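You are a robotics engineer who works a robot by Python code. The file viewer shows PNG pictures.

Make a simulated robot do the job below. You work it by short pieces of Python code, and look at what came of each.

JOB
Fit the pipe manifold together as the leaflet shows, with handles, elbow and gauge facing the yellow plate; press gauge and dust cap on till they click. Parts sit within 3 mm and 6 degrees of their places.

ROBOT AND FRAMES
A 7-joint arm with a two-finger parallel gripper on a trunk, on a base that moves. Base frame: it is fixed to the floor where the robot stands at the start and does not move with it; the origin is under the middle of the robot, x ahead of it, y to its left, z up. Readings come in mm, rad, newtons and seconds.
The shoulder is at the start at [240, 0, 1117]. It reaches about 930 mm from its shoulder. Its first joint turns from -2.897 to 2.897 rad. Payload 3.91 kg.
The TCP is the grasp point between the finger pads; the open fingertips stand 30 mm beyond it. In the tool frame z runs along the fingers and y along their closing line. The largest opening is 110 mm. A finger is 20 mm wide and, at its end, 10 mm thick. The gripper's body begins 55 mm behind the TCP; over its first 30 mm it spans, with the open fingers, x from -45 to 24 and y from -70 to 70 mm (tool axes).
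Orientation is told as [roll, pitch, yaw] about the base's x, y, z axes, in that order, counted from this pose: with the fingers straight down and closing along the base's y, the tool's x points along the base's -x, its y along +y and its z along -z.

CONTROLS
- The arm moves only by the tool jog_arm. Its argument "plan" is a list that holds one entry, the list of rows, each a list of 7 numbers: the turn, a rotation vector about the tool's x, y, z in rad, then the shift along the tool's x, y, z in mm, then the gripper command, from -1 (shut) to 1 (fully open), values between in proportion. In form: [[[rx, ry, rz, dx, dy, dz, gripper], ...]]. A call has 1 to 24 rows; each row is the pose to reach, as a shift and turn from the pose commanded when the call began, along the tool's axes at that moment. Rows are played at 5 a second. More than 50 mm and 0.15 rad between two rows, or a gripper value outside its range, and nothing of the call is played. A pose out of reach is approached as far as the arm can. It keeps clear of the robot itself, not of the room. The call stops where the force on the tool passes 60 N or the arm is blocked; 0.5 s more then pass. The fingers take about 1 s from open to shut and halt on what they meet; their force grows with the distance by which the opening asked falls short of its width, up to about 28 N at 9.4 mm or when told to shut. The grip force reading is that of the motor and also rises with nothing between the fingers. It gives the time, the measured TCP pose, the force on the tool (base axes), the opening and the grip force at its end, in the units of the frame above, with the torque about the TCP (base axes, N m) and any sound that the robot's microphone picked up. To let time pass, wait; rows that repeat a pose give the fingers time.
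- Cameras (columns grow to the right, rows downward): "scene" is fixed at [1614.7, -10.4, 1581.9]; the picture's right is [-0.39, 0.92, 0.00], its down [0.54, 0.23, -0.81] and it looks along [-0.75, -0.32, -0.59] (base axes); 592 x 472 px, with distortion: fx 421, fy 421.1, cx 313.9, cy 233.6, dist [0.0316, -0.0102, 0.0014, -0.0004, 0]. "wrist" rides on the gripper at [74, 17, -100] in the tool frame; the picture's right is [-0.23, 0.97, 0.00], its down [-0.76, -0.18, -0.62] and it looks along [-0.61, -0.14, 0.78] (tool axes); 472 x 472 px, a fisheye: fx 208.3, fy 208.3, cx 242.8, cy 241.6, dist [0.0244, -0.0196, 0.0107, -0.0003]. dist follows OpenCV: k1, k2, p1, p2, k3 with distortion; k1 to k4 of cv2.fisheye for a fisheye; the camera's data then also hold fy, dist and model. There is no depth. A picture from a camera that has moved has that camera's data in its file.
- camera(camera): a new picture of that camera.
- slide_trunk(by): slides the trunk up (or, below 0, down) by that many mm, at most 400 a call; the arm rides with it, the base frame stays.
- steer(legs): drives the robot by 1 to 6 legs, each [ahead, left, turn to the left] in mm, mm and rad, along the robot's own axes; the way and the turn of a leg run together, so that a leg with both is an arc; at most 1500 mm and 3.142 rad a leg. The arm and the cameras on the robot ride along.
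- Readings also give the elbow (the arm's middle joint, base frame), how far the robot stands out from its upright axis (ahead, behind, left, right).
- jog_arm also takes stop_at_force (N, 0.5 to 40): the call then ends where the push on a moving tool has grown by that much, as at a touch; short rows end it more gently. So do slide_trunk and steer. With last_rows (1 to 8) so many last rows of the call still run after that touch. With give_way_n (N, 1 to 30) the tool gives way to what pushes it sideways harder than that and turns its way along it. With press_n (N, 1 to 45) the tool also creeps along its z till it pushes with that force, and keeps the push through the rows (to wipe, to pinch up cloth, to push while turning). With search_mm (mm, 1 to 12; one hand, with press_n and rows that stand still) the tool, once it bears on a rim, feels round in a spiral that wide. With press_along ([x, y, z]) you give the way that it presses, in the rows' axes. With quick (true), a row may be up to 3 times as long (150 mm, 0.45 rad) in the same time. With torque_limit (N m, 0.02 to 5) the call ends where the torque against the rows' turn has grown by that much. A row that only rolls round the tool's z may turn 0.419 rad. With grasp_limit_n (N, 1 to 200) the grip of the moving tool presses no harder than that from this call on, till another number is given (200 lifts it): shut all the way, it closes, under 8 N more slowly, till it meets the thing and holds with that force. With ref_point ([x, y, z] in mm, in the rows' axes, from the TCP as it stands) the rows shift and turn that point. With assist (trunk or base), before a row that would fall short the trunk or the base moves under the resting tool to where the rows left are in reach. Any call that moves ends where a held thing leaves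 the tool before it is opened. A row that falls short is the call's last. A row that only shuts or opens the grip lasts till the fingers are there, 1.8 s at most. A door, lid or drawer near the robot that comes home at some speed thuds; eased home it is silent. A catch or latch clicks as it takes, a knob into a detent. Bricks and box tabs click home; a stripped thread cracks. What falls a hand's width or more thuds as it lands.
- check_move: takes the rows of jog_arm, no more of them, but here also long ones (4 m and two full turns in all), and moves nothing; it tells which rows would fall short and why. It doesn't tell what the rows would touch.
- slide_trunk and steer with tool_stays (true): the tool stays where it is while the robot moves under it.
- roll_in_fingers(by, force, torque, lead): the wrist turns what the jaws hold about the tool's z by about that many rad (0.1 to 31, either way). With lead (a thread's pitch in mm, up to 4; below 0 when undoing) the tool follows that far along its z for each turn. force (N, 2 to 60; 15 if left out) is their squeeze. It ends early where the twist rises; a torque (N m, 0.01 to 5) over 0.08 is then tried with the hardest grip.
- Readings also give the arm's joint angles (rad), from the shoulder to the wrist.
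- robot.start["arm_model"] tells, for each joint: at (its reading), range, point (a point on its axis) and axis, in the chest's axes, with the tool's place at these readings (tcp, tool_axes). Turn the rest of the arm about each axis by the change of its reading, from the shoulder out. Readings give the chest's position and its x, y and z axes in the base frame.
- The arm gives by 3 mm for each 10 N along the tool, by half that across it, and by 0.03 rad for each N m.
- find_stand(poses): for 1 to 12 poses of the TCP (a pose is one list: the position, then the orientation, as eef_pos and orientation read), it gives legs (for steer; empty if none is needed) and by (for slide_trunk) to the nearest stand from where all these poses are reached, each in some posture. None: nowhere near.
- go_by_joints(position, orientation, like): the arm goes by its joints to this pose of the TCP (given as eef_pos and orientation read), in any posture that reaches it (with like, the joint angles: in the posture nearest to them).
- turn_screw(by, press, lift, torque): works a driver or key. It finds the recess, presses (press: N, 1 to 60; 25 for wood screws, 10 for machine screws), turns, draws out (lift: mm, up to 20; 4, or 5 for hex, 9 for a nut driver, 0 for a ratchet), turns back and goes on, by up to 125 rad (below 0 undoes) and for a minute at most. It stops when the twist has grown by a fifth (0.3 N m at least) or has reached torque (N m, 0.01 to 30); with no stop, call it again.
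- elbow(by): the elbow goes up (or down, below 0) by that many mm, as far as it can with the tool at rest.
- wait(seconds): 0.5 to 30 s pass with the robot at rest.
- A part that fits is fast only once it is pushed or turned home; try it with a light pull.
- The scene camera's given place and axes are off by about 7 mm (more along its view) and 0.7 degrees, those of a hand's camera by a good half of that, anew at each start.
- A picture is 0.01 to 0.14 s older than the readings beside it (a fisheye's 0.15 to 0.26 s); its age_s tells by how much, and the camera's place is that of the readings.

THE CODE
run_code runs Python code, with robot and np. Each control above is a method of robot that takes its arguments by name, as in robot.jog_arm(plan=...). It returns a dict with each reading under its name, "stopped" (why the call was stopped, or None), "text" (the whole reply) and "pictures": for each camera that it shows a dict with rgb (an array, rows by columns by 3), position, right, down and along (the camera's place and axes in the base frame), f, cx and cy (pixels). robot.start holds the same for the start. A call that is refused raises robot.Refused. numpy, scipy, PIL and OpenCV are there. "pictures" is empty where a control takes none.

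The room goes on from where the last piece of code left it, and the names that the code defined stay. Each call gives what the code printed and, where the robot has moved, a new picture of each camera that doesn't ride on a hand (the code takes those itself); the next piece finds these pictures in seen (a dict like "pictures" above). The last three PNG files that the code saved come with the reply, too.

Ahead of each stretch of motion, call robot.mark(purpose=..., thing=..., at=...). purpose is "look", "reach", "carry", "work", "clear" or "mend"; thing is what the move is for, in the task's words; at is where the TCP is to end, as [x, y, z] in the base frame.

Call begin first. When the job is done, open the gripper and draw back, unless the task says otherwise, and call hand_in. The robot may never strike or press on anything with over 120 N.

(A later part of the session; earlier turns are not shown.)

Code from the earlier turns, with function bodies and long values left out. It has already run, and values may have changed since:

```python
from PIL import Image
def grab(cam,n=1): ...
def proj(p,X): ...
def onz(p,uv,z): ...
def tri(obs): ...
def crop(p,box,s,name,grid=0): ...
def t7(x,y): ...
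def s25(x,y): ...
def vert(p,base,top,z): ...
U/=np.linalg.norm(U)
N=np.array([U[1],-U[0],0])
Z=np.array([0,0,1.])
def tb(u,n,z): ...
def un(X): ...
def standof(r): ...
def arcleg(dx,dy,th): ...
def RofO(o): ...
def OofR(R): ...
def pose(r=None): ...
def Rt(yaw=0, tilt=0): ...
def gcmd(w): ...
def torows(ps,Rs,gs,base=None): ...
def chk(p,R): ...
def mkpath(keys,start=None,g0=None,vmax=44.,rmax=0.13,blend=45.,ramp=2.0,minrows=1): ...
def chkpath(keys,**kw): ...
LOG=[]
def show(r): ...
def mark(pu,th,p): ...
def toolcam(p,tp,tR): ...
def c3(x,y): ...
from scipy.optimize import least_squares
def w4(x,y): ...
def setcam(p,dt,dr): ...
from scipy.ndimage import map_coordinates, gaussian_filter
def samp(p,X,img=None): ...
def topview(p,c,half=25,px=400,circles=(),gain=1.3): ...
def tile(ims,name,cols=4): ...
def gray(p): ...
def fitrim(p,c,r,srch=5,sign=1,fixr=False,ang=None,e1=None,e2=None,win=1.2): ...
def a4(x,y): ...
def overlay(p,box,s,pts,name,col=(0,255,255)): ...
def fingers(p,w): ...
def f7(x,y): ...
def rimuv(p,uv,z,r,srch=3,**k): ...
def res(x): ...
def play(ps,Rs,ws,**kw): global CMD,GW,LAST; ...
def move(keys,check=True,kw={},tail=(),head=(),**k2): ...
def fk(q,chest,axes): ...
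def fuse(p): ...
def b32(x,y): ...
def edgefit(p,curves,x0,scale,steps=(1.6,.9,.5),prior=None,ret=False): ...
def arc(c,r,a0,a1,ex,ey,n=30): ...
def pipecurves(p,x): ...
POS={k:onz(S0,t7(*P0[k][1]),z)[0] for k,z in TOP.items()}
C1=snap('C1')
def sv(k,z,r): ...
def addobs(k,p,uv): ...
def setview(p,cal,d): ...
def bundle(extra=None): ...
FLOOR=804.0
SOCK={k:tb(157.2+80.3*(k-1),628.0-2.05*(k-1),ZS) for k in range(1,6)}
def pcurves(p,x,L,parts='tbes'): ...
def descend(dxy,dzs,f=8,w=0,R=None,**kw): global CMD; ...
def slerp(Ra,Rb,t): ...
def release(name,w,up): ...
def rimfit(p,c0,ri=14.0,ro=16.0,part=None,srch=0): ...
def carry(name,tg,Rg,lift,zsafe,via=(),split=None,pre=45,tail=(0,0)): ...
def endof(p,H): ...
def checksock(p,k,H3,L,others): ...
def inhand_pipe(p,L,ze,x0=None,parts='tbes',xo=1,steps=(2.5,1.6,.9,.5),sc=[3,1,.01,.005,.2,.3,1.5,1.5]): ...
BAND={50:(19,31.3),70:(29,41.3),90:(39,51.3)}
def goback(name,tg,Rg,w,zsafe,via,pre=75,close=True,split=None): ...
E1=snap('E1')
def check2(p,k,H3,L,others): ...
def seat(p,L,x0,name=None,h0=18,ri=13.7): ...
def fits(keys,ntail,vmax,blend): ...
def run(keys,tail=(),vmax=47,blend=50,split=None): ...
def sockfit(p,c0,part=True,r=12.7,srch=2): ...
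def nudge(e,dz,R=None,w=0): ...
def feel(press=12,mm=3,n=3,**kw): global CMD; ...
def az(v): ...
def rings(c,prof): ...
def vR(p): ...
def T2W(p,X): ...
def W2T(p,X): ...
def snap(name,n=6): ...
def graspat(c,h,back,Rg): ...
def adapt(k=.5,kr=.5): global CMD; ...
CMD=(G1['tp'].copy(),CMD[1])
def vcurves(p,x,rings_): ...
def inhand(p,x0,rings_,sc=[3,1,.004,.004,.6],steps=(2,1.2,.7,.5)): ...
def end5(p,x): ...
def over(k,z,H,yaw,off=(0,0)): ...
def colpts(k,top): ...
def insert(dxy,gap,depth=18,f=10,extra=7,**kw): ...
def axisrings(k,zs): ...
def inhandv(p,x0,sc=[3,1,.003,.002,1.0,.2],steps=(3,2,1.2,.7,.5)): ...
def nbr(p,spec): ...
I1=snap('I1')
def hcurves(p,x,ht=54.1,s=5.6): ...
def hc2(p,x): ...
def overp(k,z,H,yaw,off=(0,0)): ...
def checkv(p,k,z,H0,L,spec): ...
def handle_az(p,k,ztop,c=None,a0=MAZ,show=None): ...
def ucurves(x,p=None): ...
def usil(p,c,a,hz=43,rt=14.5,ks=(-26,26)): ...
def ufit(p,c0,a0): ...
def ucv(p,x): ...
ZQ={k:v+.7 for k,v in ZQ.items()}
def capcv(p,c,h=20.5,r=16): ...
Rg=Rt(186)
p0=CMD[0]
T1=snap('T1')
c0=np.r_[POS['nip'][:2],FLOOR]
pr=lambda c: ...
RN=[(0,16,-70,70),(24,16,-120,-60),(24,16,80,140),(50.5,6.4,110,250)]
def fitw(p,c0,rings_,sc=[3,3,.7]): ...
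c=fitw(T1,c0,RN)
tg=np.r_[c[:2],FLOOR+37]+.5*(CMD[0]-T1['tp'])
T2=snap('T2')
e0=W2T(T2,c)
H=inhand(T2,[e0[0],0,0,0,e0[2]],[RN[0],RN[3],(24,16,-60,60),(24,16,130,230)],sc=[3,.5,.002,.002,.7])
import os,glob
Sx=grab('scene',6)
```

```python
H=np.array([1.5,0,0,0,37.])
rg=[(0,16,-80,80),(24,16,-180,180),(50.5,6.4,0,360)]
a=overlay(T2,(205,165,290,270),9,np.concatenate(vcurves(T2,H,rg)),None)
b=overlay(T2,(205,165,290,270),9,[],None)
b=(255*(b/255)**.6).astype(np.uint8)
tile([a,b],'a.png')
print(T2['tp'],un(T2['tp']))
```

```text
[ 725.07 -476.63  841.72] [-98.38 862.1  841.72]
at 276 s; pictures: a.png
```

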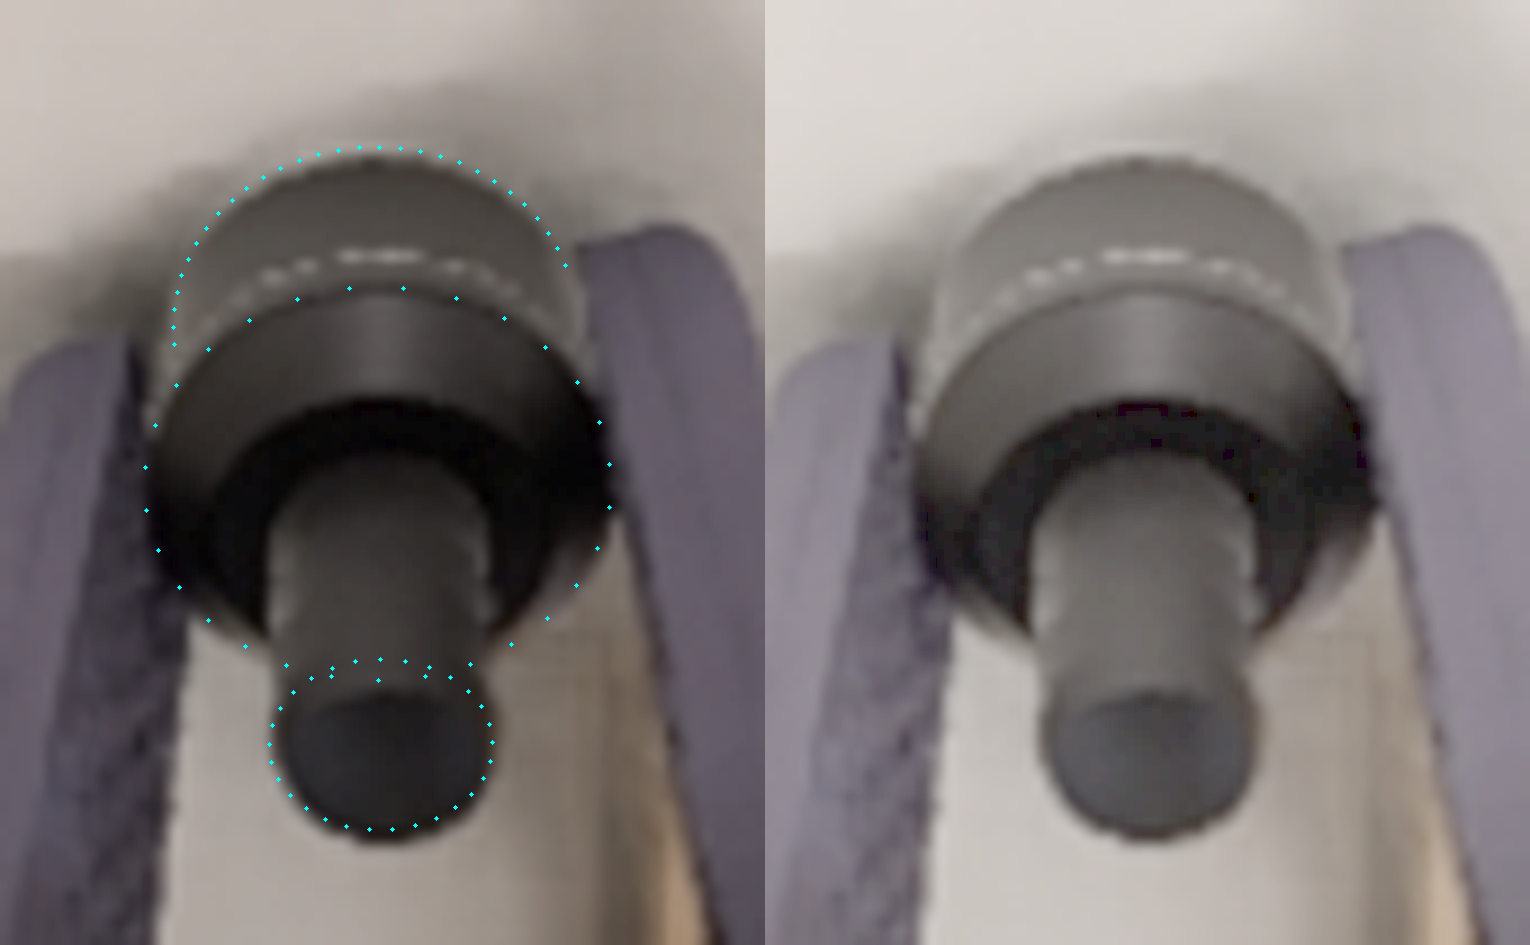

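```python
H=np.array([0.9,0,0,0,37.5]); TILT=0
hv=over(4,ZQ[4]+16,H,180,(0,2))
mark('carry','hose nipple',over(4,ZQ[4]-17,H,180,(0,2)))
keys=[(CMD[0]+Z*120,CMD[1]),(tb(-100,750,1080),Rt(183)),(tb(90,648,1140),Rt(180)),(np.r_[hv[:2],1143]-U*6,Rt(180)),(hv,Rt(180))]
r=run(keys,tail=[0,0],split=3)
adapt(.3,.3)
T3=snap('T3')
e=end5(T3,H); print('end',un(e),un(e-SOCK[4]))
a=overlay(T3,(140,110,350,280),5,np.concatenate(vcurves(T3,H,rg[:2])+[axisrings(4,[(ZQ[4],10),(ZQ[4]-20,10)])]),None)
b=overlay(T3,(140,110,350,280),4,[],None)
tile([a,b],'t3.png')
```

```text
err [ 0.57  1.68 -1.2 ] [-2.68  1.36 -2.7 ]
t 280.9 tcp(u,n,z) [ 398.67  624.63 1096.1 ] rp [0.003, 0.0] yaw 179.8 F [0.4, -0.4, -0.5] w 31.8 gf 28.1 elbow [ 197.  338. 1211.] q [-1.71  1.79  1.4   1.16  1.43  1.81  0.51]  
    ['mean force: [0.11, 0.24, -0.49]', "joints allow a turn about the tool's z of: [2.443, -3.491]"]
end [ 398.38  625.8  1058.67] [  0.28   3.95 167.87]
at 281 s; pictures: scene
```

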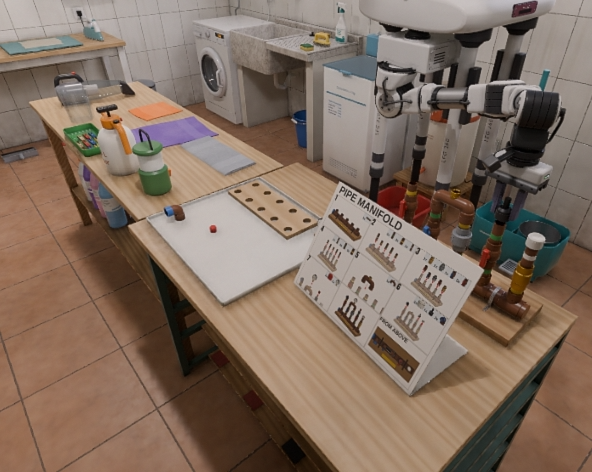

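```python
a=overlay(T3,(190,130,300,250),8,np.concatenate(vcurves(T3,H,rg[:2])+[axisrings(4,[(ZQ[4],10),(ZQ[4]-20,10)])]),None)
b=overlay(T3,(190,130,300,250),8,[],None)
tile([a,b],'t3.png')
overlay(T3,(60,60,420,330),4,[],'t3b.png');
print(BAND)
```

```text
{50: (19, 31.3), 70: (29, 41.3), 90: (39, 51.3)}
at 281 s; pictures: t3.png, t3b.png
```

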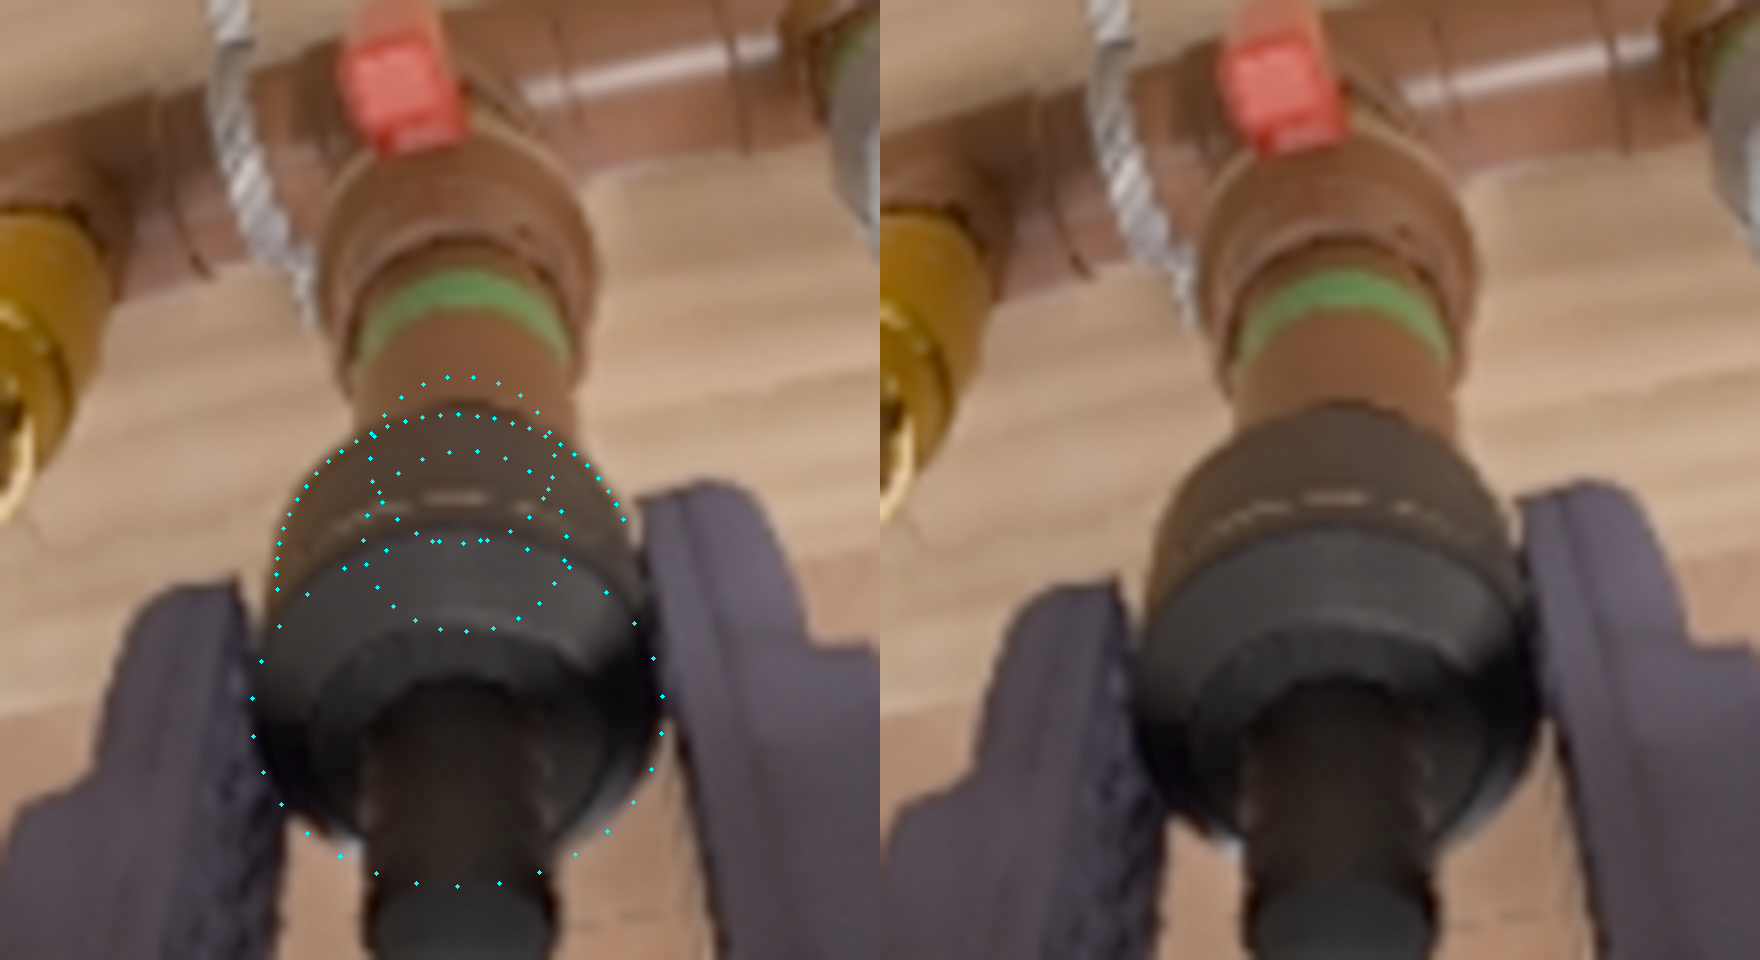

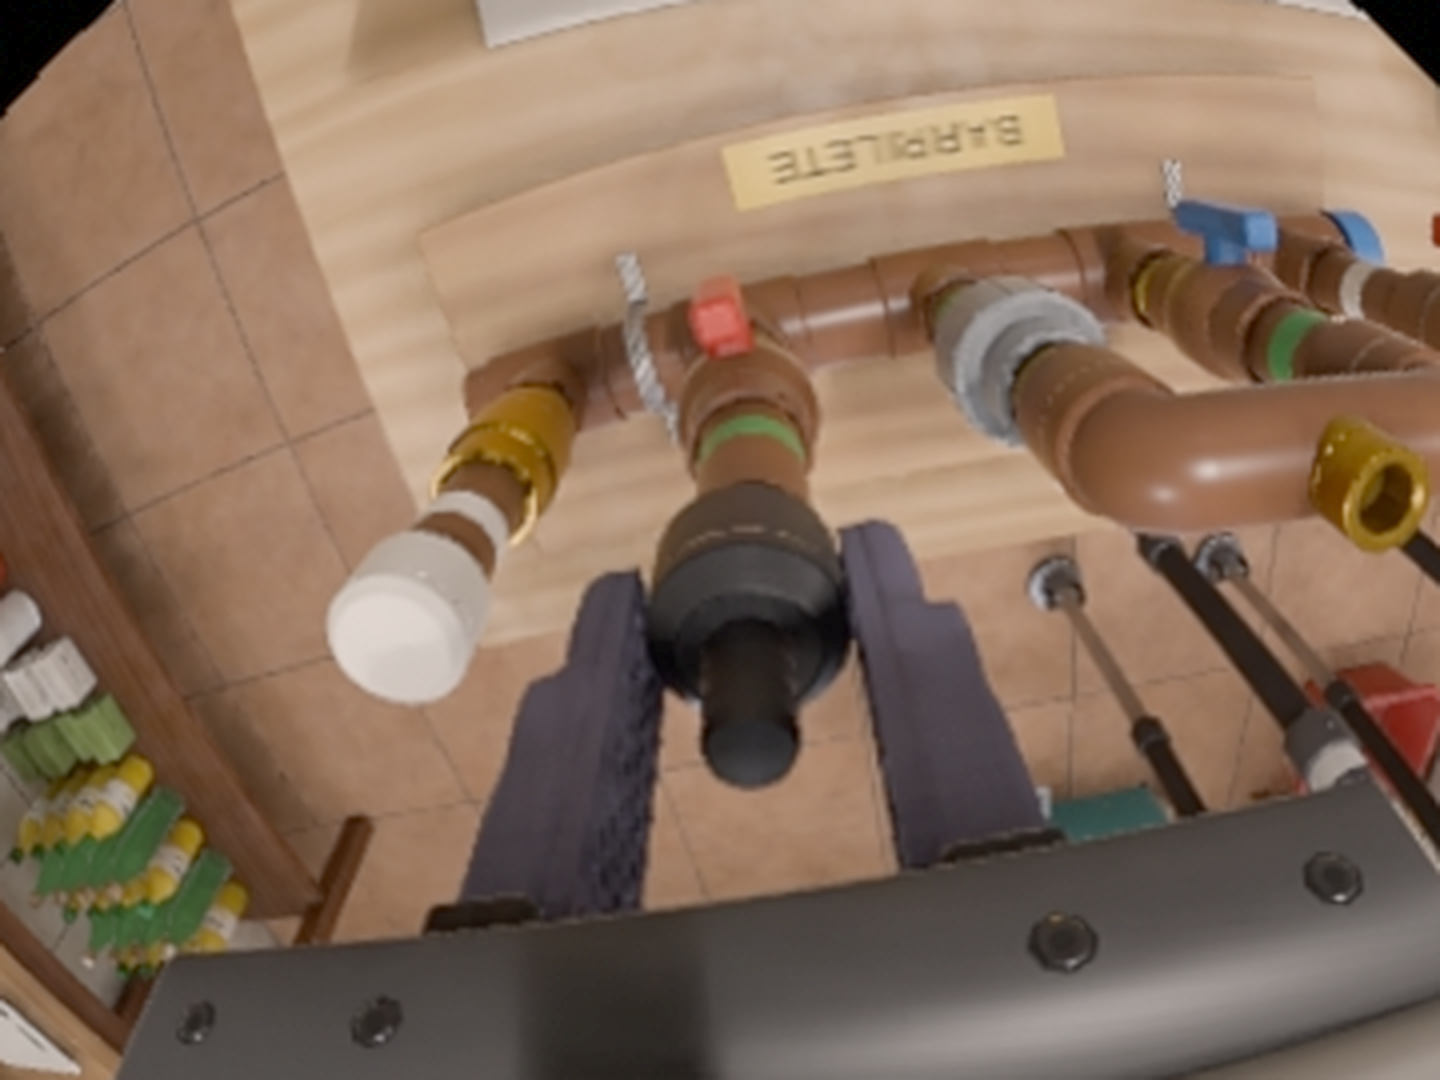

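```python
rgN=[(0,16,-70,70),(24,16,-80,80),(24,16,125,145),(24,16,-145,-125),(49.3,6.3,100,260)]
for p in (T2,T3):
    Hh=inhand(p,[1.5 if p is T3 else .5,0,0,0,38],rgN,sc=[3,1,.004,.004,1.5])
H3n=Hh
c=fitw(T3,np.r_[SOCK[4][:2],973.8]+tb(0,2,0),[(29,12.5,-60,60),(41.3,12.5,-60,60)],sc=[3,3,.3]); print('pipe',un(c-SOCK[4]))
e=end5(T3,H3n); print('end',un(e-SOCK[4]))
c5=fitw(T3,np.r_[SOCK[5][:2],1047.3]+tb(0,-1,0),[(0,16,110,300)],sc=[3,3,.3]); print('cap5',un(c5-SOCK[5]))
ex,ey=vR(T3)[:,0],vR(T3)[:,1]
a=overlay(T3,(195,145,300,265),8,np.concatenate(vcurves(T3,H3n,rgN)+[arc(c+Z*h,12.5,-90,90,ex,ey) for h in (29,41.3,55)]),'t3.png')
```

```text
in hand [1.382, -0.062, -0.032, -0.014, 35.893] 0.24
in hand [1.915, -0.121, 0.06, 0.005, 38.772] 0.23
[-0.75  0.59  0.08] 0.18
pipe [-0.75  2.59 83.08]
end [  0.39   4.97 166.6 ]
[-1.54  2.66  0.28] 0.18
cap5 [ -1.54   1.66 156.78]
at 281 s; pictures: t3.png
```

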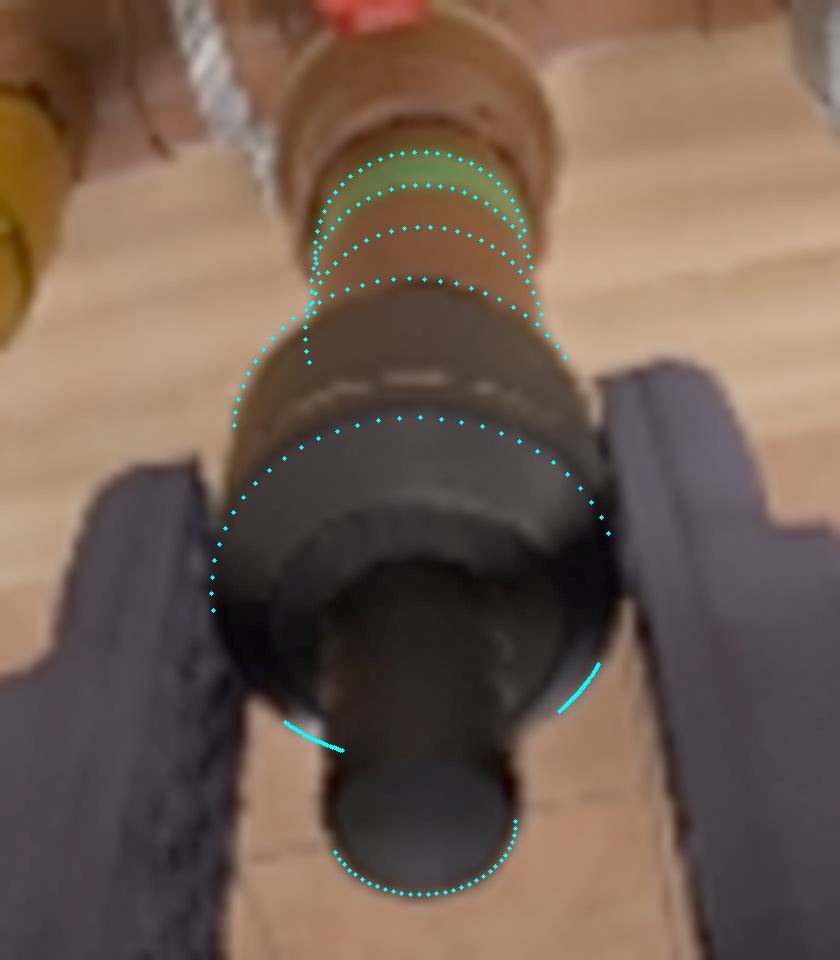

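```python
mark('work','hose nipple',over(4,ZQ[4]-17,H,180,(0,2)))
r=insert(tb(-0.7,-1.3,0),14.5,depth=17,f=10,extra=9)
print('bottom z',r['eef_pos'][2]-38.3)
T4=snap('T4')
overlay(T4,(140,110,350,280),5,[],'t4.png');
```

```text
t 284.3 tcp(u,n,z) [ 396.55  621.56 1064.1 ] rp [0.003, 0.0] yaw 179.8 F [0.1, 1.1, 2.7] w 31.8 gf 27.7 elbow [ 202.  328. 1195.] q [-1.74  1.75  1.43  1.22  1.45  1.77  0.49] STOP stopped in row 14: the force on the tool changed by as much as was asked; the commanded pose now lies on the row's line, as far along as the tool got
    ["joints allow a turn about the tool's z of: [2.443, -3.491]", "stopped in row 14: the force on the tool changed by as much as was asked; the commanded pose now lies on the row's line, as far along as the tool got"]
bottom z 1025.8
at 284 s; pictures: scene, t4.png
```

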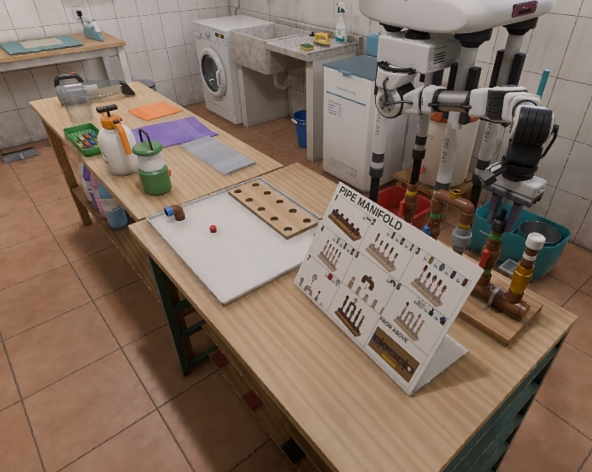

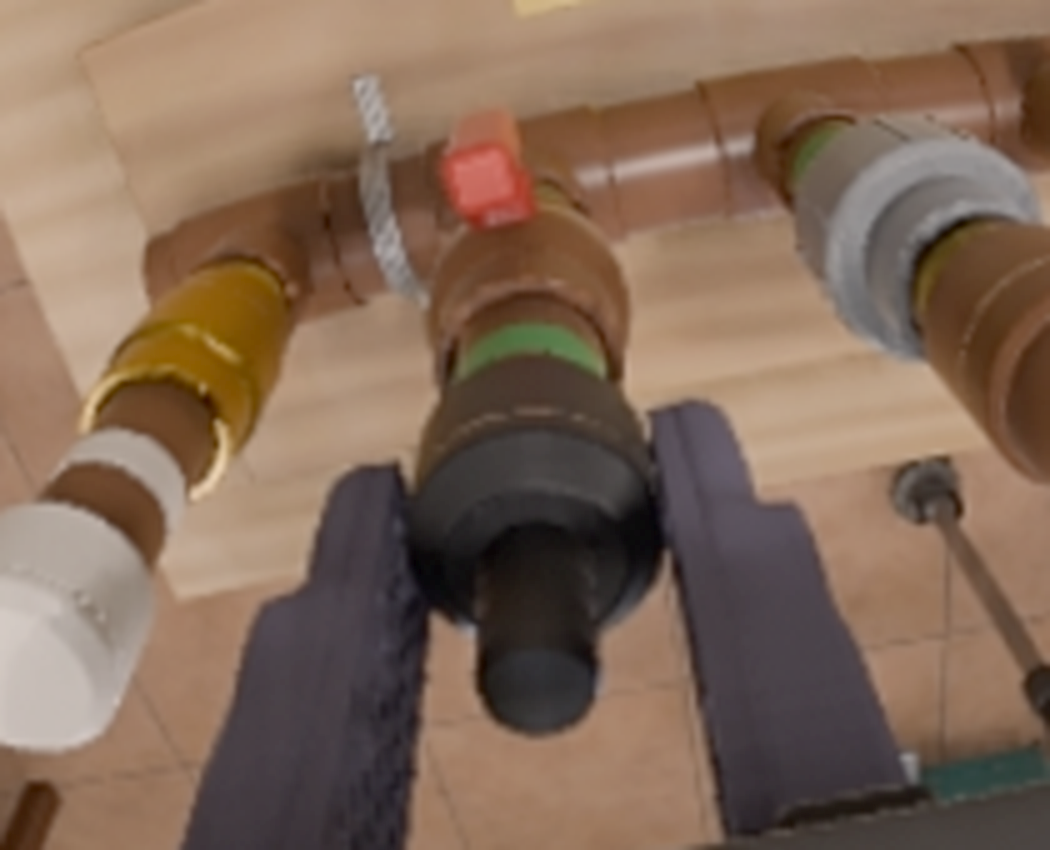

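```python
LG={p['name']:p for p in LOG}
ce=tb(-442,1046,835)
ims=[]
for nm in ['N1','N2','F1','G1','G2','H1','J1','Q1']:
    p=LG[nm]; uv=proj(p,ce)[0]; d=np.linalg.norm(p['position']-ce); hw=int(208*60/d)+4
    print(nm,un(p['position']).round(),uv.round(),hw,p['tilt'] if 'tilt' in p else None)
    box=(int(uv[0])-hw,int(uv[1])-hw,int(uv[0])+hw,int(uv[1])+hw)
    ims.append(overlay(p,box,480/(2*hw),[],None))
tile(ims,'a.png')
```

```text
N1 [-456. 1041. 1018.] [233. 130.] 72 -8
N2 [-457. 1041.  964.] [223. 131.] 99 -8
F1 [-504. 1004.  950.] [113.  92.] 94 None
G1 [-339. 1093. 1028.] [371. 151.] 59 -12
G2 [-338. 1098.  970.] [408. 164.] 73 -12
H1 [-234. 1102. 1026.] [390. 215.] 47 0
J1 [-493.  927. 1028.] [129.  30.] 57 0
Q1 [-377.  978. 1024.] [330.  42.] 63 0
at 284 s; pictures: a.png
```

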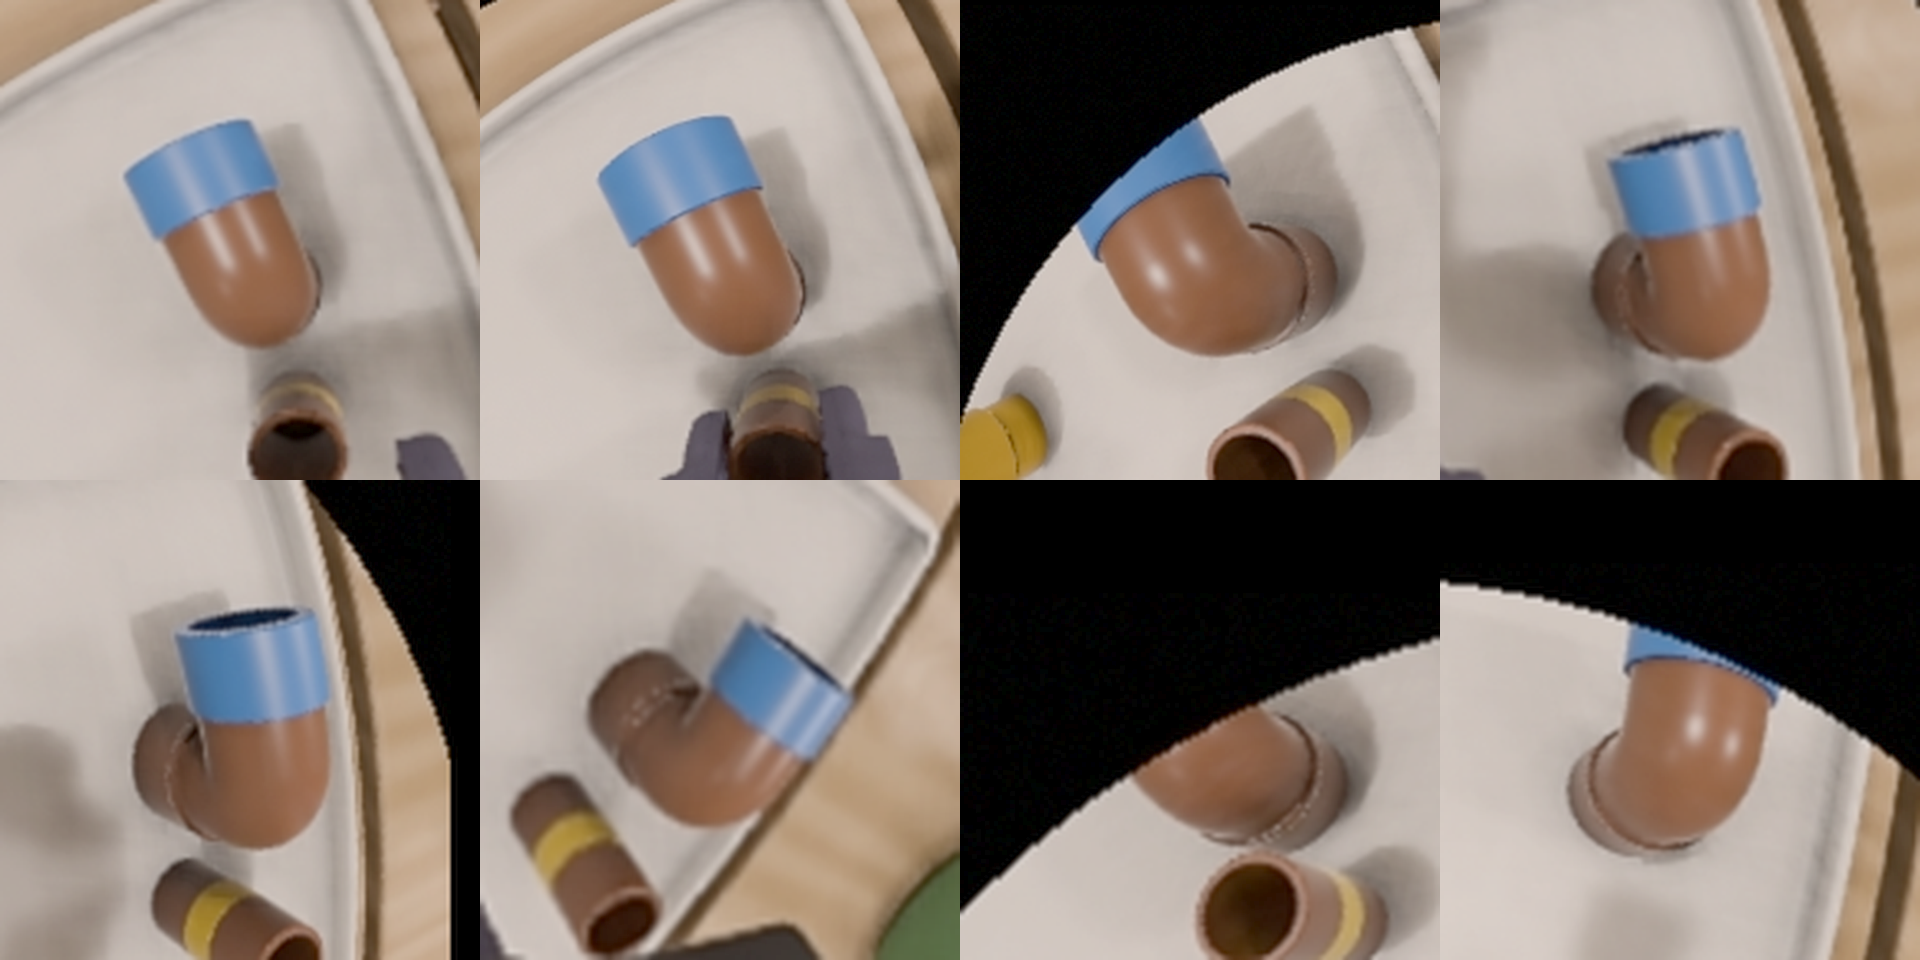

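```python
def sil(cam,C,T,r):
    T=T/np.linalg.norm(T,axis=1)[:,None]; v=cam-C; vp=v-(v*T).sum(1)[:,None]*T; d=np.linalg.norm(vp,axis=1)[:,None]; a=vp/d; b=np.cross(T,a)
    ca=np.clip(r/d,0,1); sa=np.sqrt(1-ca**2)
    return [C+r*(ca*a+s*sa*b) for s in (1,-1)]
def elcurves(p,c,d,up,sh,parts='bst'):
    hz,Rb,rt,d1,d2,rb,hs=sh; cam=p['position']; t=np.cross(up,d); out=[]
    if 'b' in parts:
        s=np.linspace(d1+2,d2-2,10)[:,None]; out+=sil(cam,c+up*hz+d*s,np.tile(d,(10,1)),rb)
        v=cam-(c+up*hz); a0=np.degrees(np.arctan2(v@t,v@up))
        out+=[arc(c+up*hz+d*dd,rb,a0-65,a0+65,up,t,20) for dd in (d1,d2)]
    if 't' in parts:
        th=np.linspace(np.radians(35),np.pi/2,14)[:,None]
        C=c+up*(hz-Rb)+d*Rb+Rb*(-np.cos(th)*d+np.sin(th)*up); T=np.sin(th)*d+np.cos(th)*up
        out+=sil(cam,C,T,rt)
    if 's' in parts:
        v=cam-c; a0=np.degrees(np.arctan2(v@t,v@d))
        out+=[arc(c,16,a0-55,a0+55,d,t,20),arc(c+up*hs,16,a0-55,a0+55,d,t,20)]
    return out
def dirv(a): a=np.radians(a); return N*np.cos(a)+U*np.sin(a)
x0=np.array([-442,1036,0, 42,18,14.5,20,40,16,19.])
def drawel(x,nms,offs=None):
    ims=[]
    for i,nm in enumerate(nms):
        p=LG[nm]; uv=proj(p,ce)[0]; d=np.linalg.norm(p['position']-ce); hw=int(208*50/d)+4
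        box=(int(uv[0])-hw,int(uv[1])-hw,int(uv[0])+hw,int(uv[1])+hw)
        o=0 if offs is None else offs[i]
        ims.append(overlay(p,box,640/(2*hw),np.concatenate(elcurves(p,tb(x[0],x[1],FLOOR)+o,dirv(x[2]),Z,x[3:])),None))
    tile(ims,'a.png',3)
drawel(x0,['N1','N2','F1','G1','G2','H1'])
```

```text
at 284 s; pictures: a.png
```

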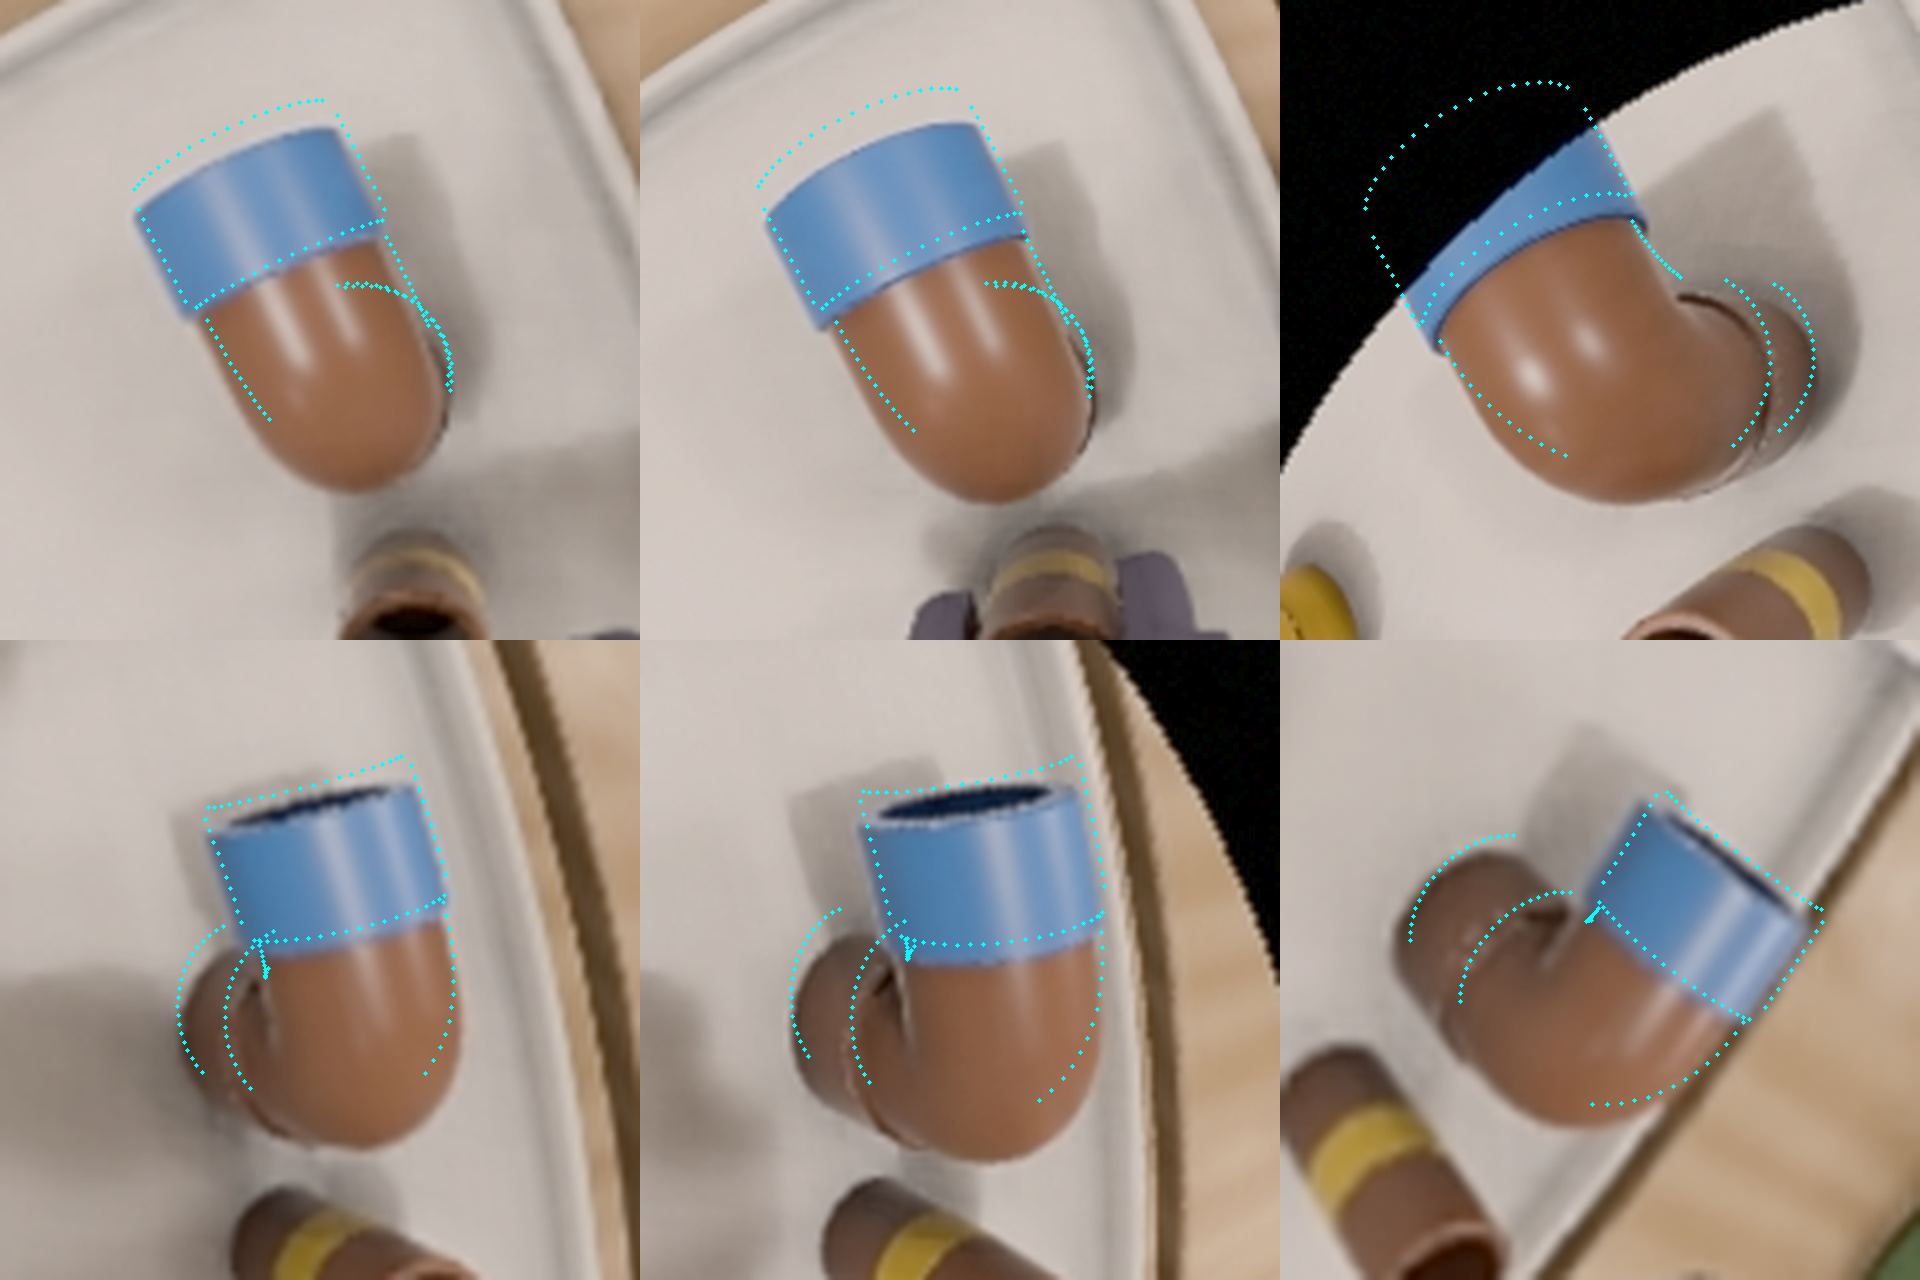

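```python
def multifit(ps,curves,x0,scale,steps=(3,2,1.2,.7,.5),osc=1.0):
    imgs=[np.sqrt(p['rgb'].astype(np.float32)+5)*10 for p in ps]; nx=len(x0)
    x0=np.r_[x0,np.zeros(3*len(ps))]; scale=np.r_[scale,np.full(3*len(ps),osc)]; x=x0.copy()
    cvs=lambda xx,i:[c+xx[nx+3*i:nx+3*i+3] for c in curves(xx[:nx],ps[i])]
    for win in steps:
        dat=[]
        for i,p in enumerate(ps):
            uv=[proj(p,c) for c in cvs(x,i)]; nr=[np.gradient(u,axis=0) for u in uv]; nr=np.concatenate([np.c_[-t[:,1],t[:,0]]/(np.linalg.norm(t,axis=1)[:,None]+1e-9) for t in nr]); uv=np.concatenate(uv)
            o=np.arange(-win*1.6,win*1.6+.01,.1)
            def S(d):
                q=uv[:,None]+nr[:,None]*(o[None,:,None]+d)
                return np.stack([map_coordinates(imgs[i][...,c],[q[...,1],q[...,0]],order=1) for c in range(3)],-1)
            d=np.linalg.norm(S(.7)-S(-.7),axis=-1); m=d.max(1); wv=np.clip(d-.7*m[:,None],0,None)+1e-9
            w=np.sqrt(np.clip(m,0,20)/20)*(np.hypot(uv[:,0]-p['cx'],uv[:,1]-p['cy'])<228 if p.get('name') else 1)
            dat.append((uv+nr*((wv*o).sum(1)/wv.sum(1))[:,None],nr,w))
        def f(xx):
            return np.concatenate([w*((proj(p,np.concatenate(cvs(xx,i)))-t)*nr).sum(1) for i,(p,(t,nr,w)) in enumerate(zip(ps,dat))])
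        def g(xx):
            e=f(xx); e=np.sign(e)*.35*np.sqrt(np.log1p((e/.35)**2)); return np.r_[e,(xx-x0)/scale*.5]
        ff=least_squares(g,x,x_scale=scale); x=ff.x
    return x[:nx],x[nx:].reshape(-1,3),float(np.median(np.abs(f(x))))
nms=['N1','N2','F1','G1','G2','H1']
x0=np.array([-441,1032,1, 42,16,14.6,21,39,16,19.])
xe,offs,q=multifit([LG[n_] for n_ in nms],lambda x,p:elcurves(p,tb(x[0],x[1],FLOOR),dirv(x[2]),Z,x[3:]),x0,[5,5,5,4,4,1,4,4,.5,3])
print(xe.round(2),offs.round(1),q); drawel(xe,nms,offs)
```

```text
[-440.19 1031.72   -1.39   40.22   13.59   15.02   22.21   40.65   16.25   19.46] [[ 0.8  0.2 -1.6]
 [-0.2  0.6 -0.9]
 [-0.4 -0.4  0.4]
 [-0.3 -0.3  1. ]
 [-0.1  0.4  1.4]
 [ 0.2 -0.6 -0. ]] 0.17201386741159672
at 284 s; pictures: a.png
```

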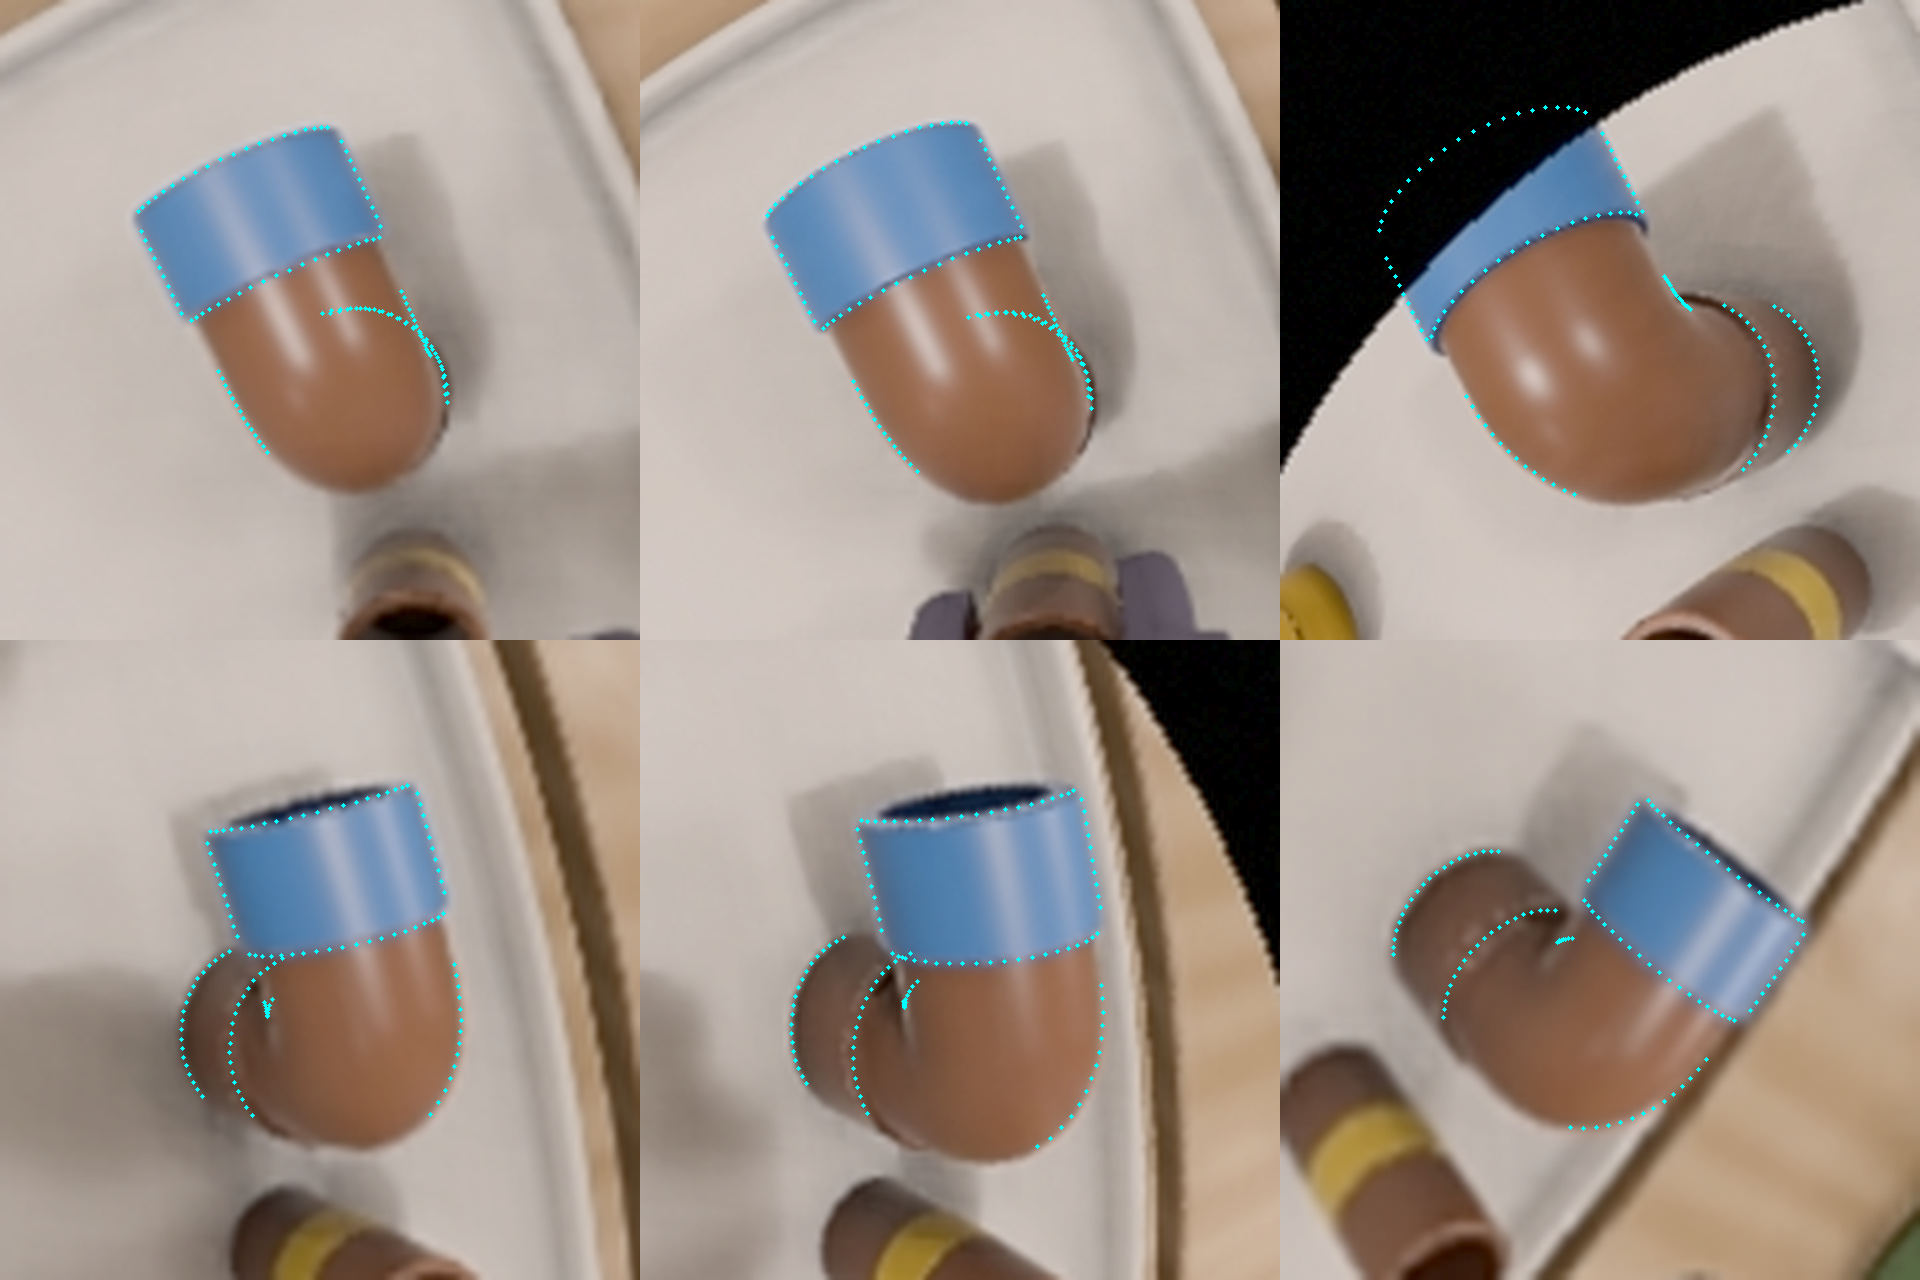

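```python
POS['elbow']=tb(xe[0],xe[1],FLOOR); ESH=xe[3:].copy()
release('hose nipple',48,60); adapt(.5,.3)
TILT=-12; Rg=Rt(180+xe[2],TILT)
g=graspat(POS['elbow']+N*2,14,23,Rg); print(un(g))
mark('reach','elbow',g)
hv=g-Rg[:,2]*58
keys=[(np.r_[CMD[0][:2],1128],CMD[1],50),(tb(90,648,1128),Rt(180),54),(tb(-130,770,1020),Rt(180,-4)),(hv-Rg[:,2]*45,Rg),(hv,Rg,56)]
print(chkpath(keys+[(g,Rg)]))
r=run(keys,tail=[56,56],split=2); adapt(.3,.3)
V1=snap('V1'); LG['V1']=V1
def elfit(p,c0,a0,parts='bst'):
    cv=lambda x:elcurves(p,c0+tb(*x[:3]),dirv(a0+x[3]),Z,ESH,parts)
    x,q=edgefit(p,cv,np.zeros(4),[3,3,.7,3],steps=(2,1.2,.7,.5)); print(x.round(2),round(q,2)); return c0+tb(*x[:3]),a0+x[3],np.concatenate(cv(x))
c,a_,pts=elfit(V1,POS['elbow'],xe[2])
overlay(V1,(170,110,320,260),6,pts,'v1.png');
```

```text
err [-0.04 -0.87 -1.9 ] [-1.87  0.95 -1.89]
t 285.1 tcp(u,n,z) [ 397.53  621.29 1062.2 ] rp [0.003, 0.0] yaw 179.8 F [0.2, 0.4, 0.4] w 47.8 gf 0.1 elbow [ 200.  325. 1194.] q [-1.74  1.75  1.43  1.22  1.45  1.77  0.49]  
    ['mean force: [-0.16, 0.01, 1.39]', "joints allow a turn about the tool's z of: [2.443, -3.491]"]
[-440.07 1028.94  840.5 ]
(29, 'every row is in reach')
  err [-1.21 -1.3  -2.  ] [3.05 3.85 4.37]
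t 288.8 tcp(u,n,z) [-131.21  768.7  1018.  ] rp [-0.001, 0.065] yaw 180.2 F [0.1, 0.6, -0.2] w 54.1 gf 0.0 elbow [ 145.  523. 1243.] q [-1.16  1.9   1.48  2.11  1.3   1.44 -0.97]  
    ["joints allow a turn about the tool's z of: [4.014, -2.094]"]
  err [-0.11  3.03 -3.63] [-1.13 -0.03  2.32]
t 292.5 tcp(u,n,z) [-439.89 1019.92  893.6 ] rp [0.001, 0.21] yaw 178.8 F [-0.8, -1.1, 0.0] w 55.4 gf 0.0 elbow [-202.  708. 1133.] q [ 0.02  1.61  1.78  0.81  1.55  1.3  -0.84]  
    ['mean force: [0.33, -0.05, 0.1]', "joints allow a turn about the tool's z of: [3.84, -2.094]"]
[ 0.3  -0.   -1.78  0.21] 0.2
at 293 s; pictures: scene, v1.png
```

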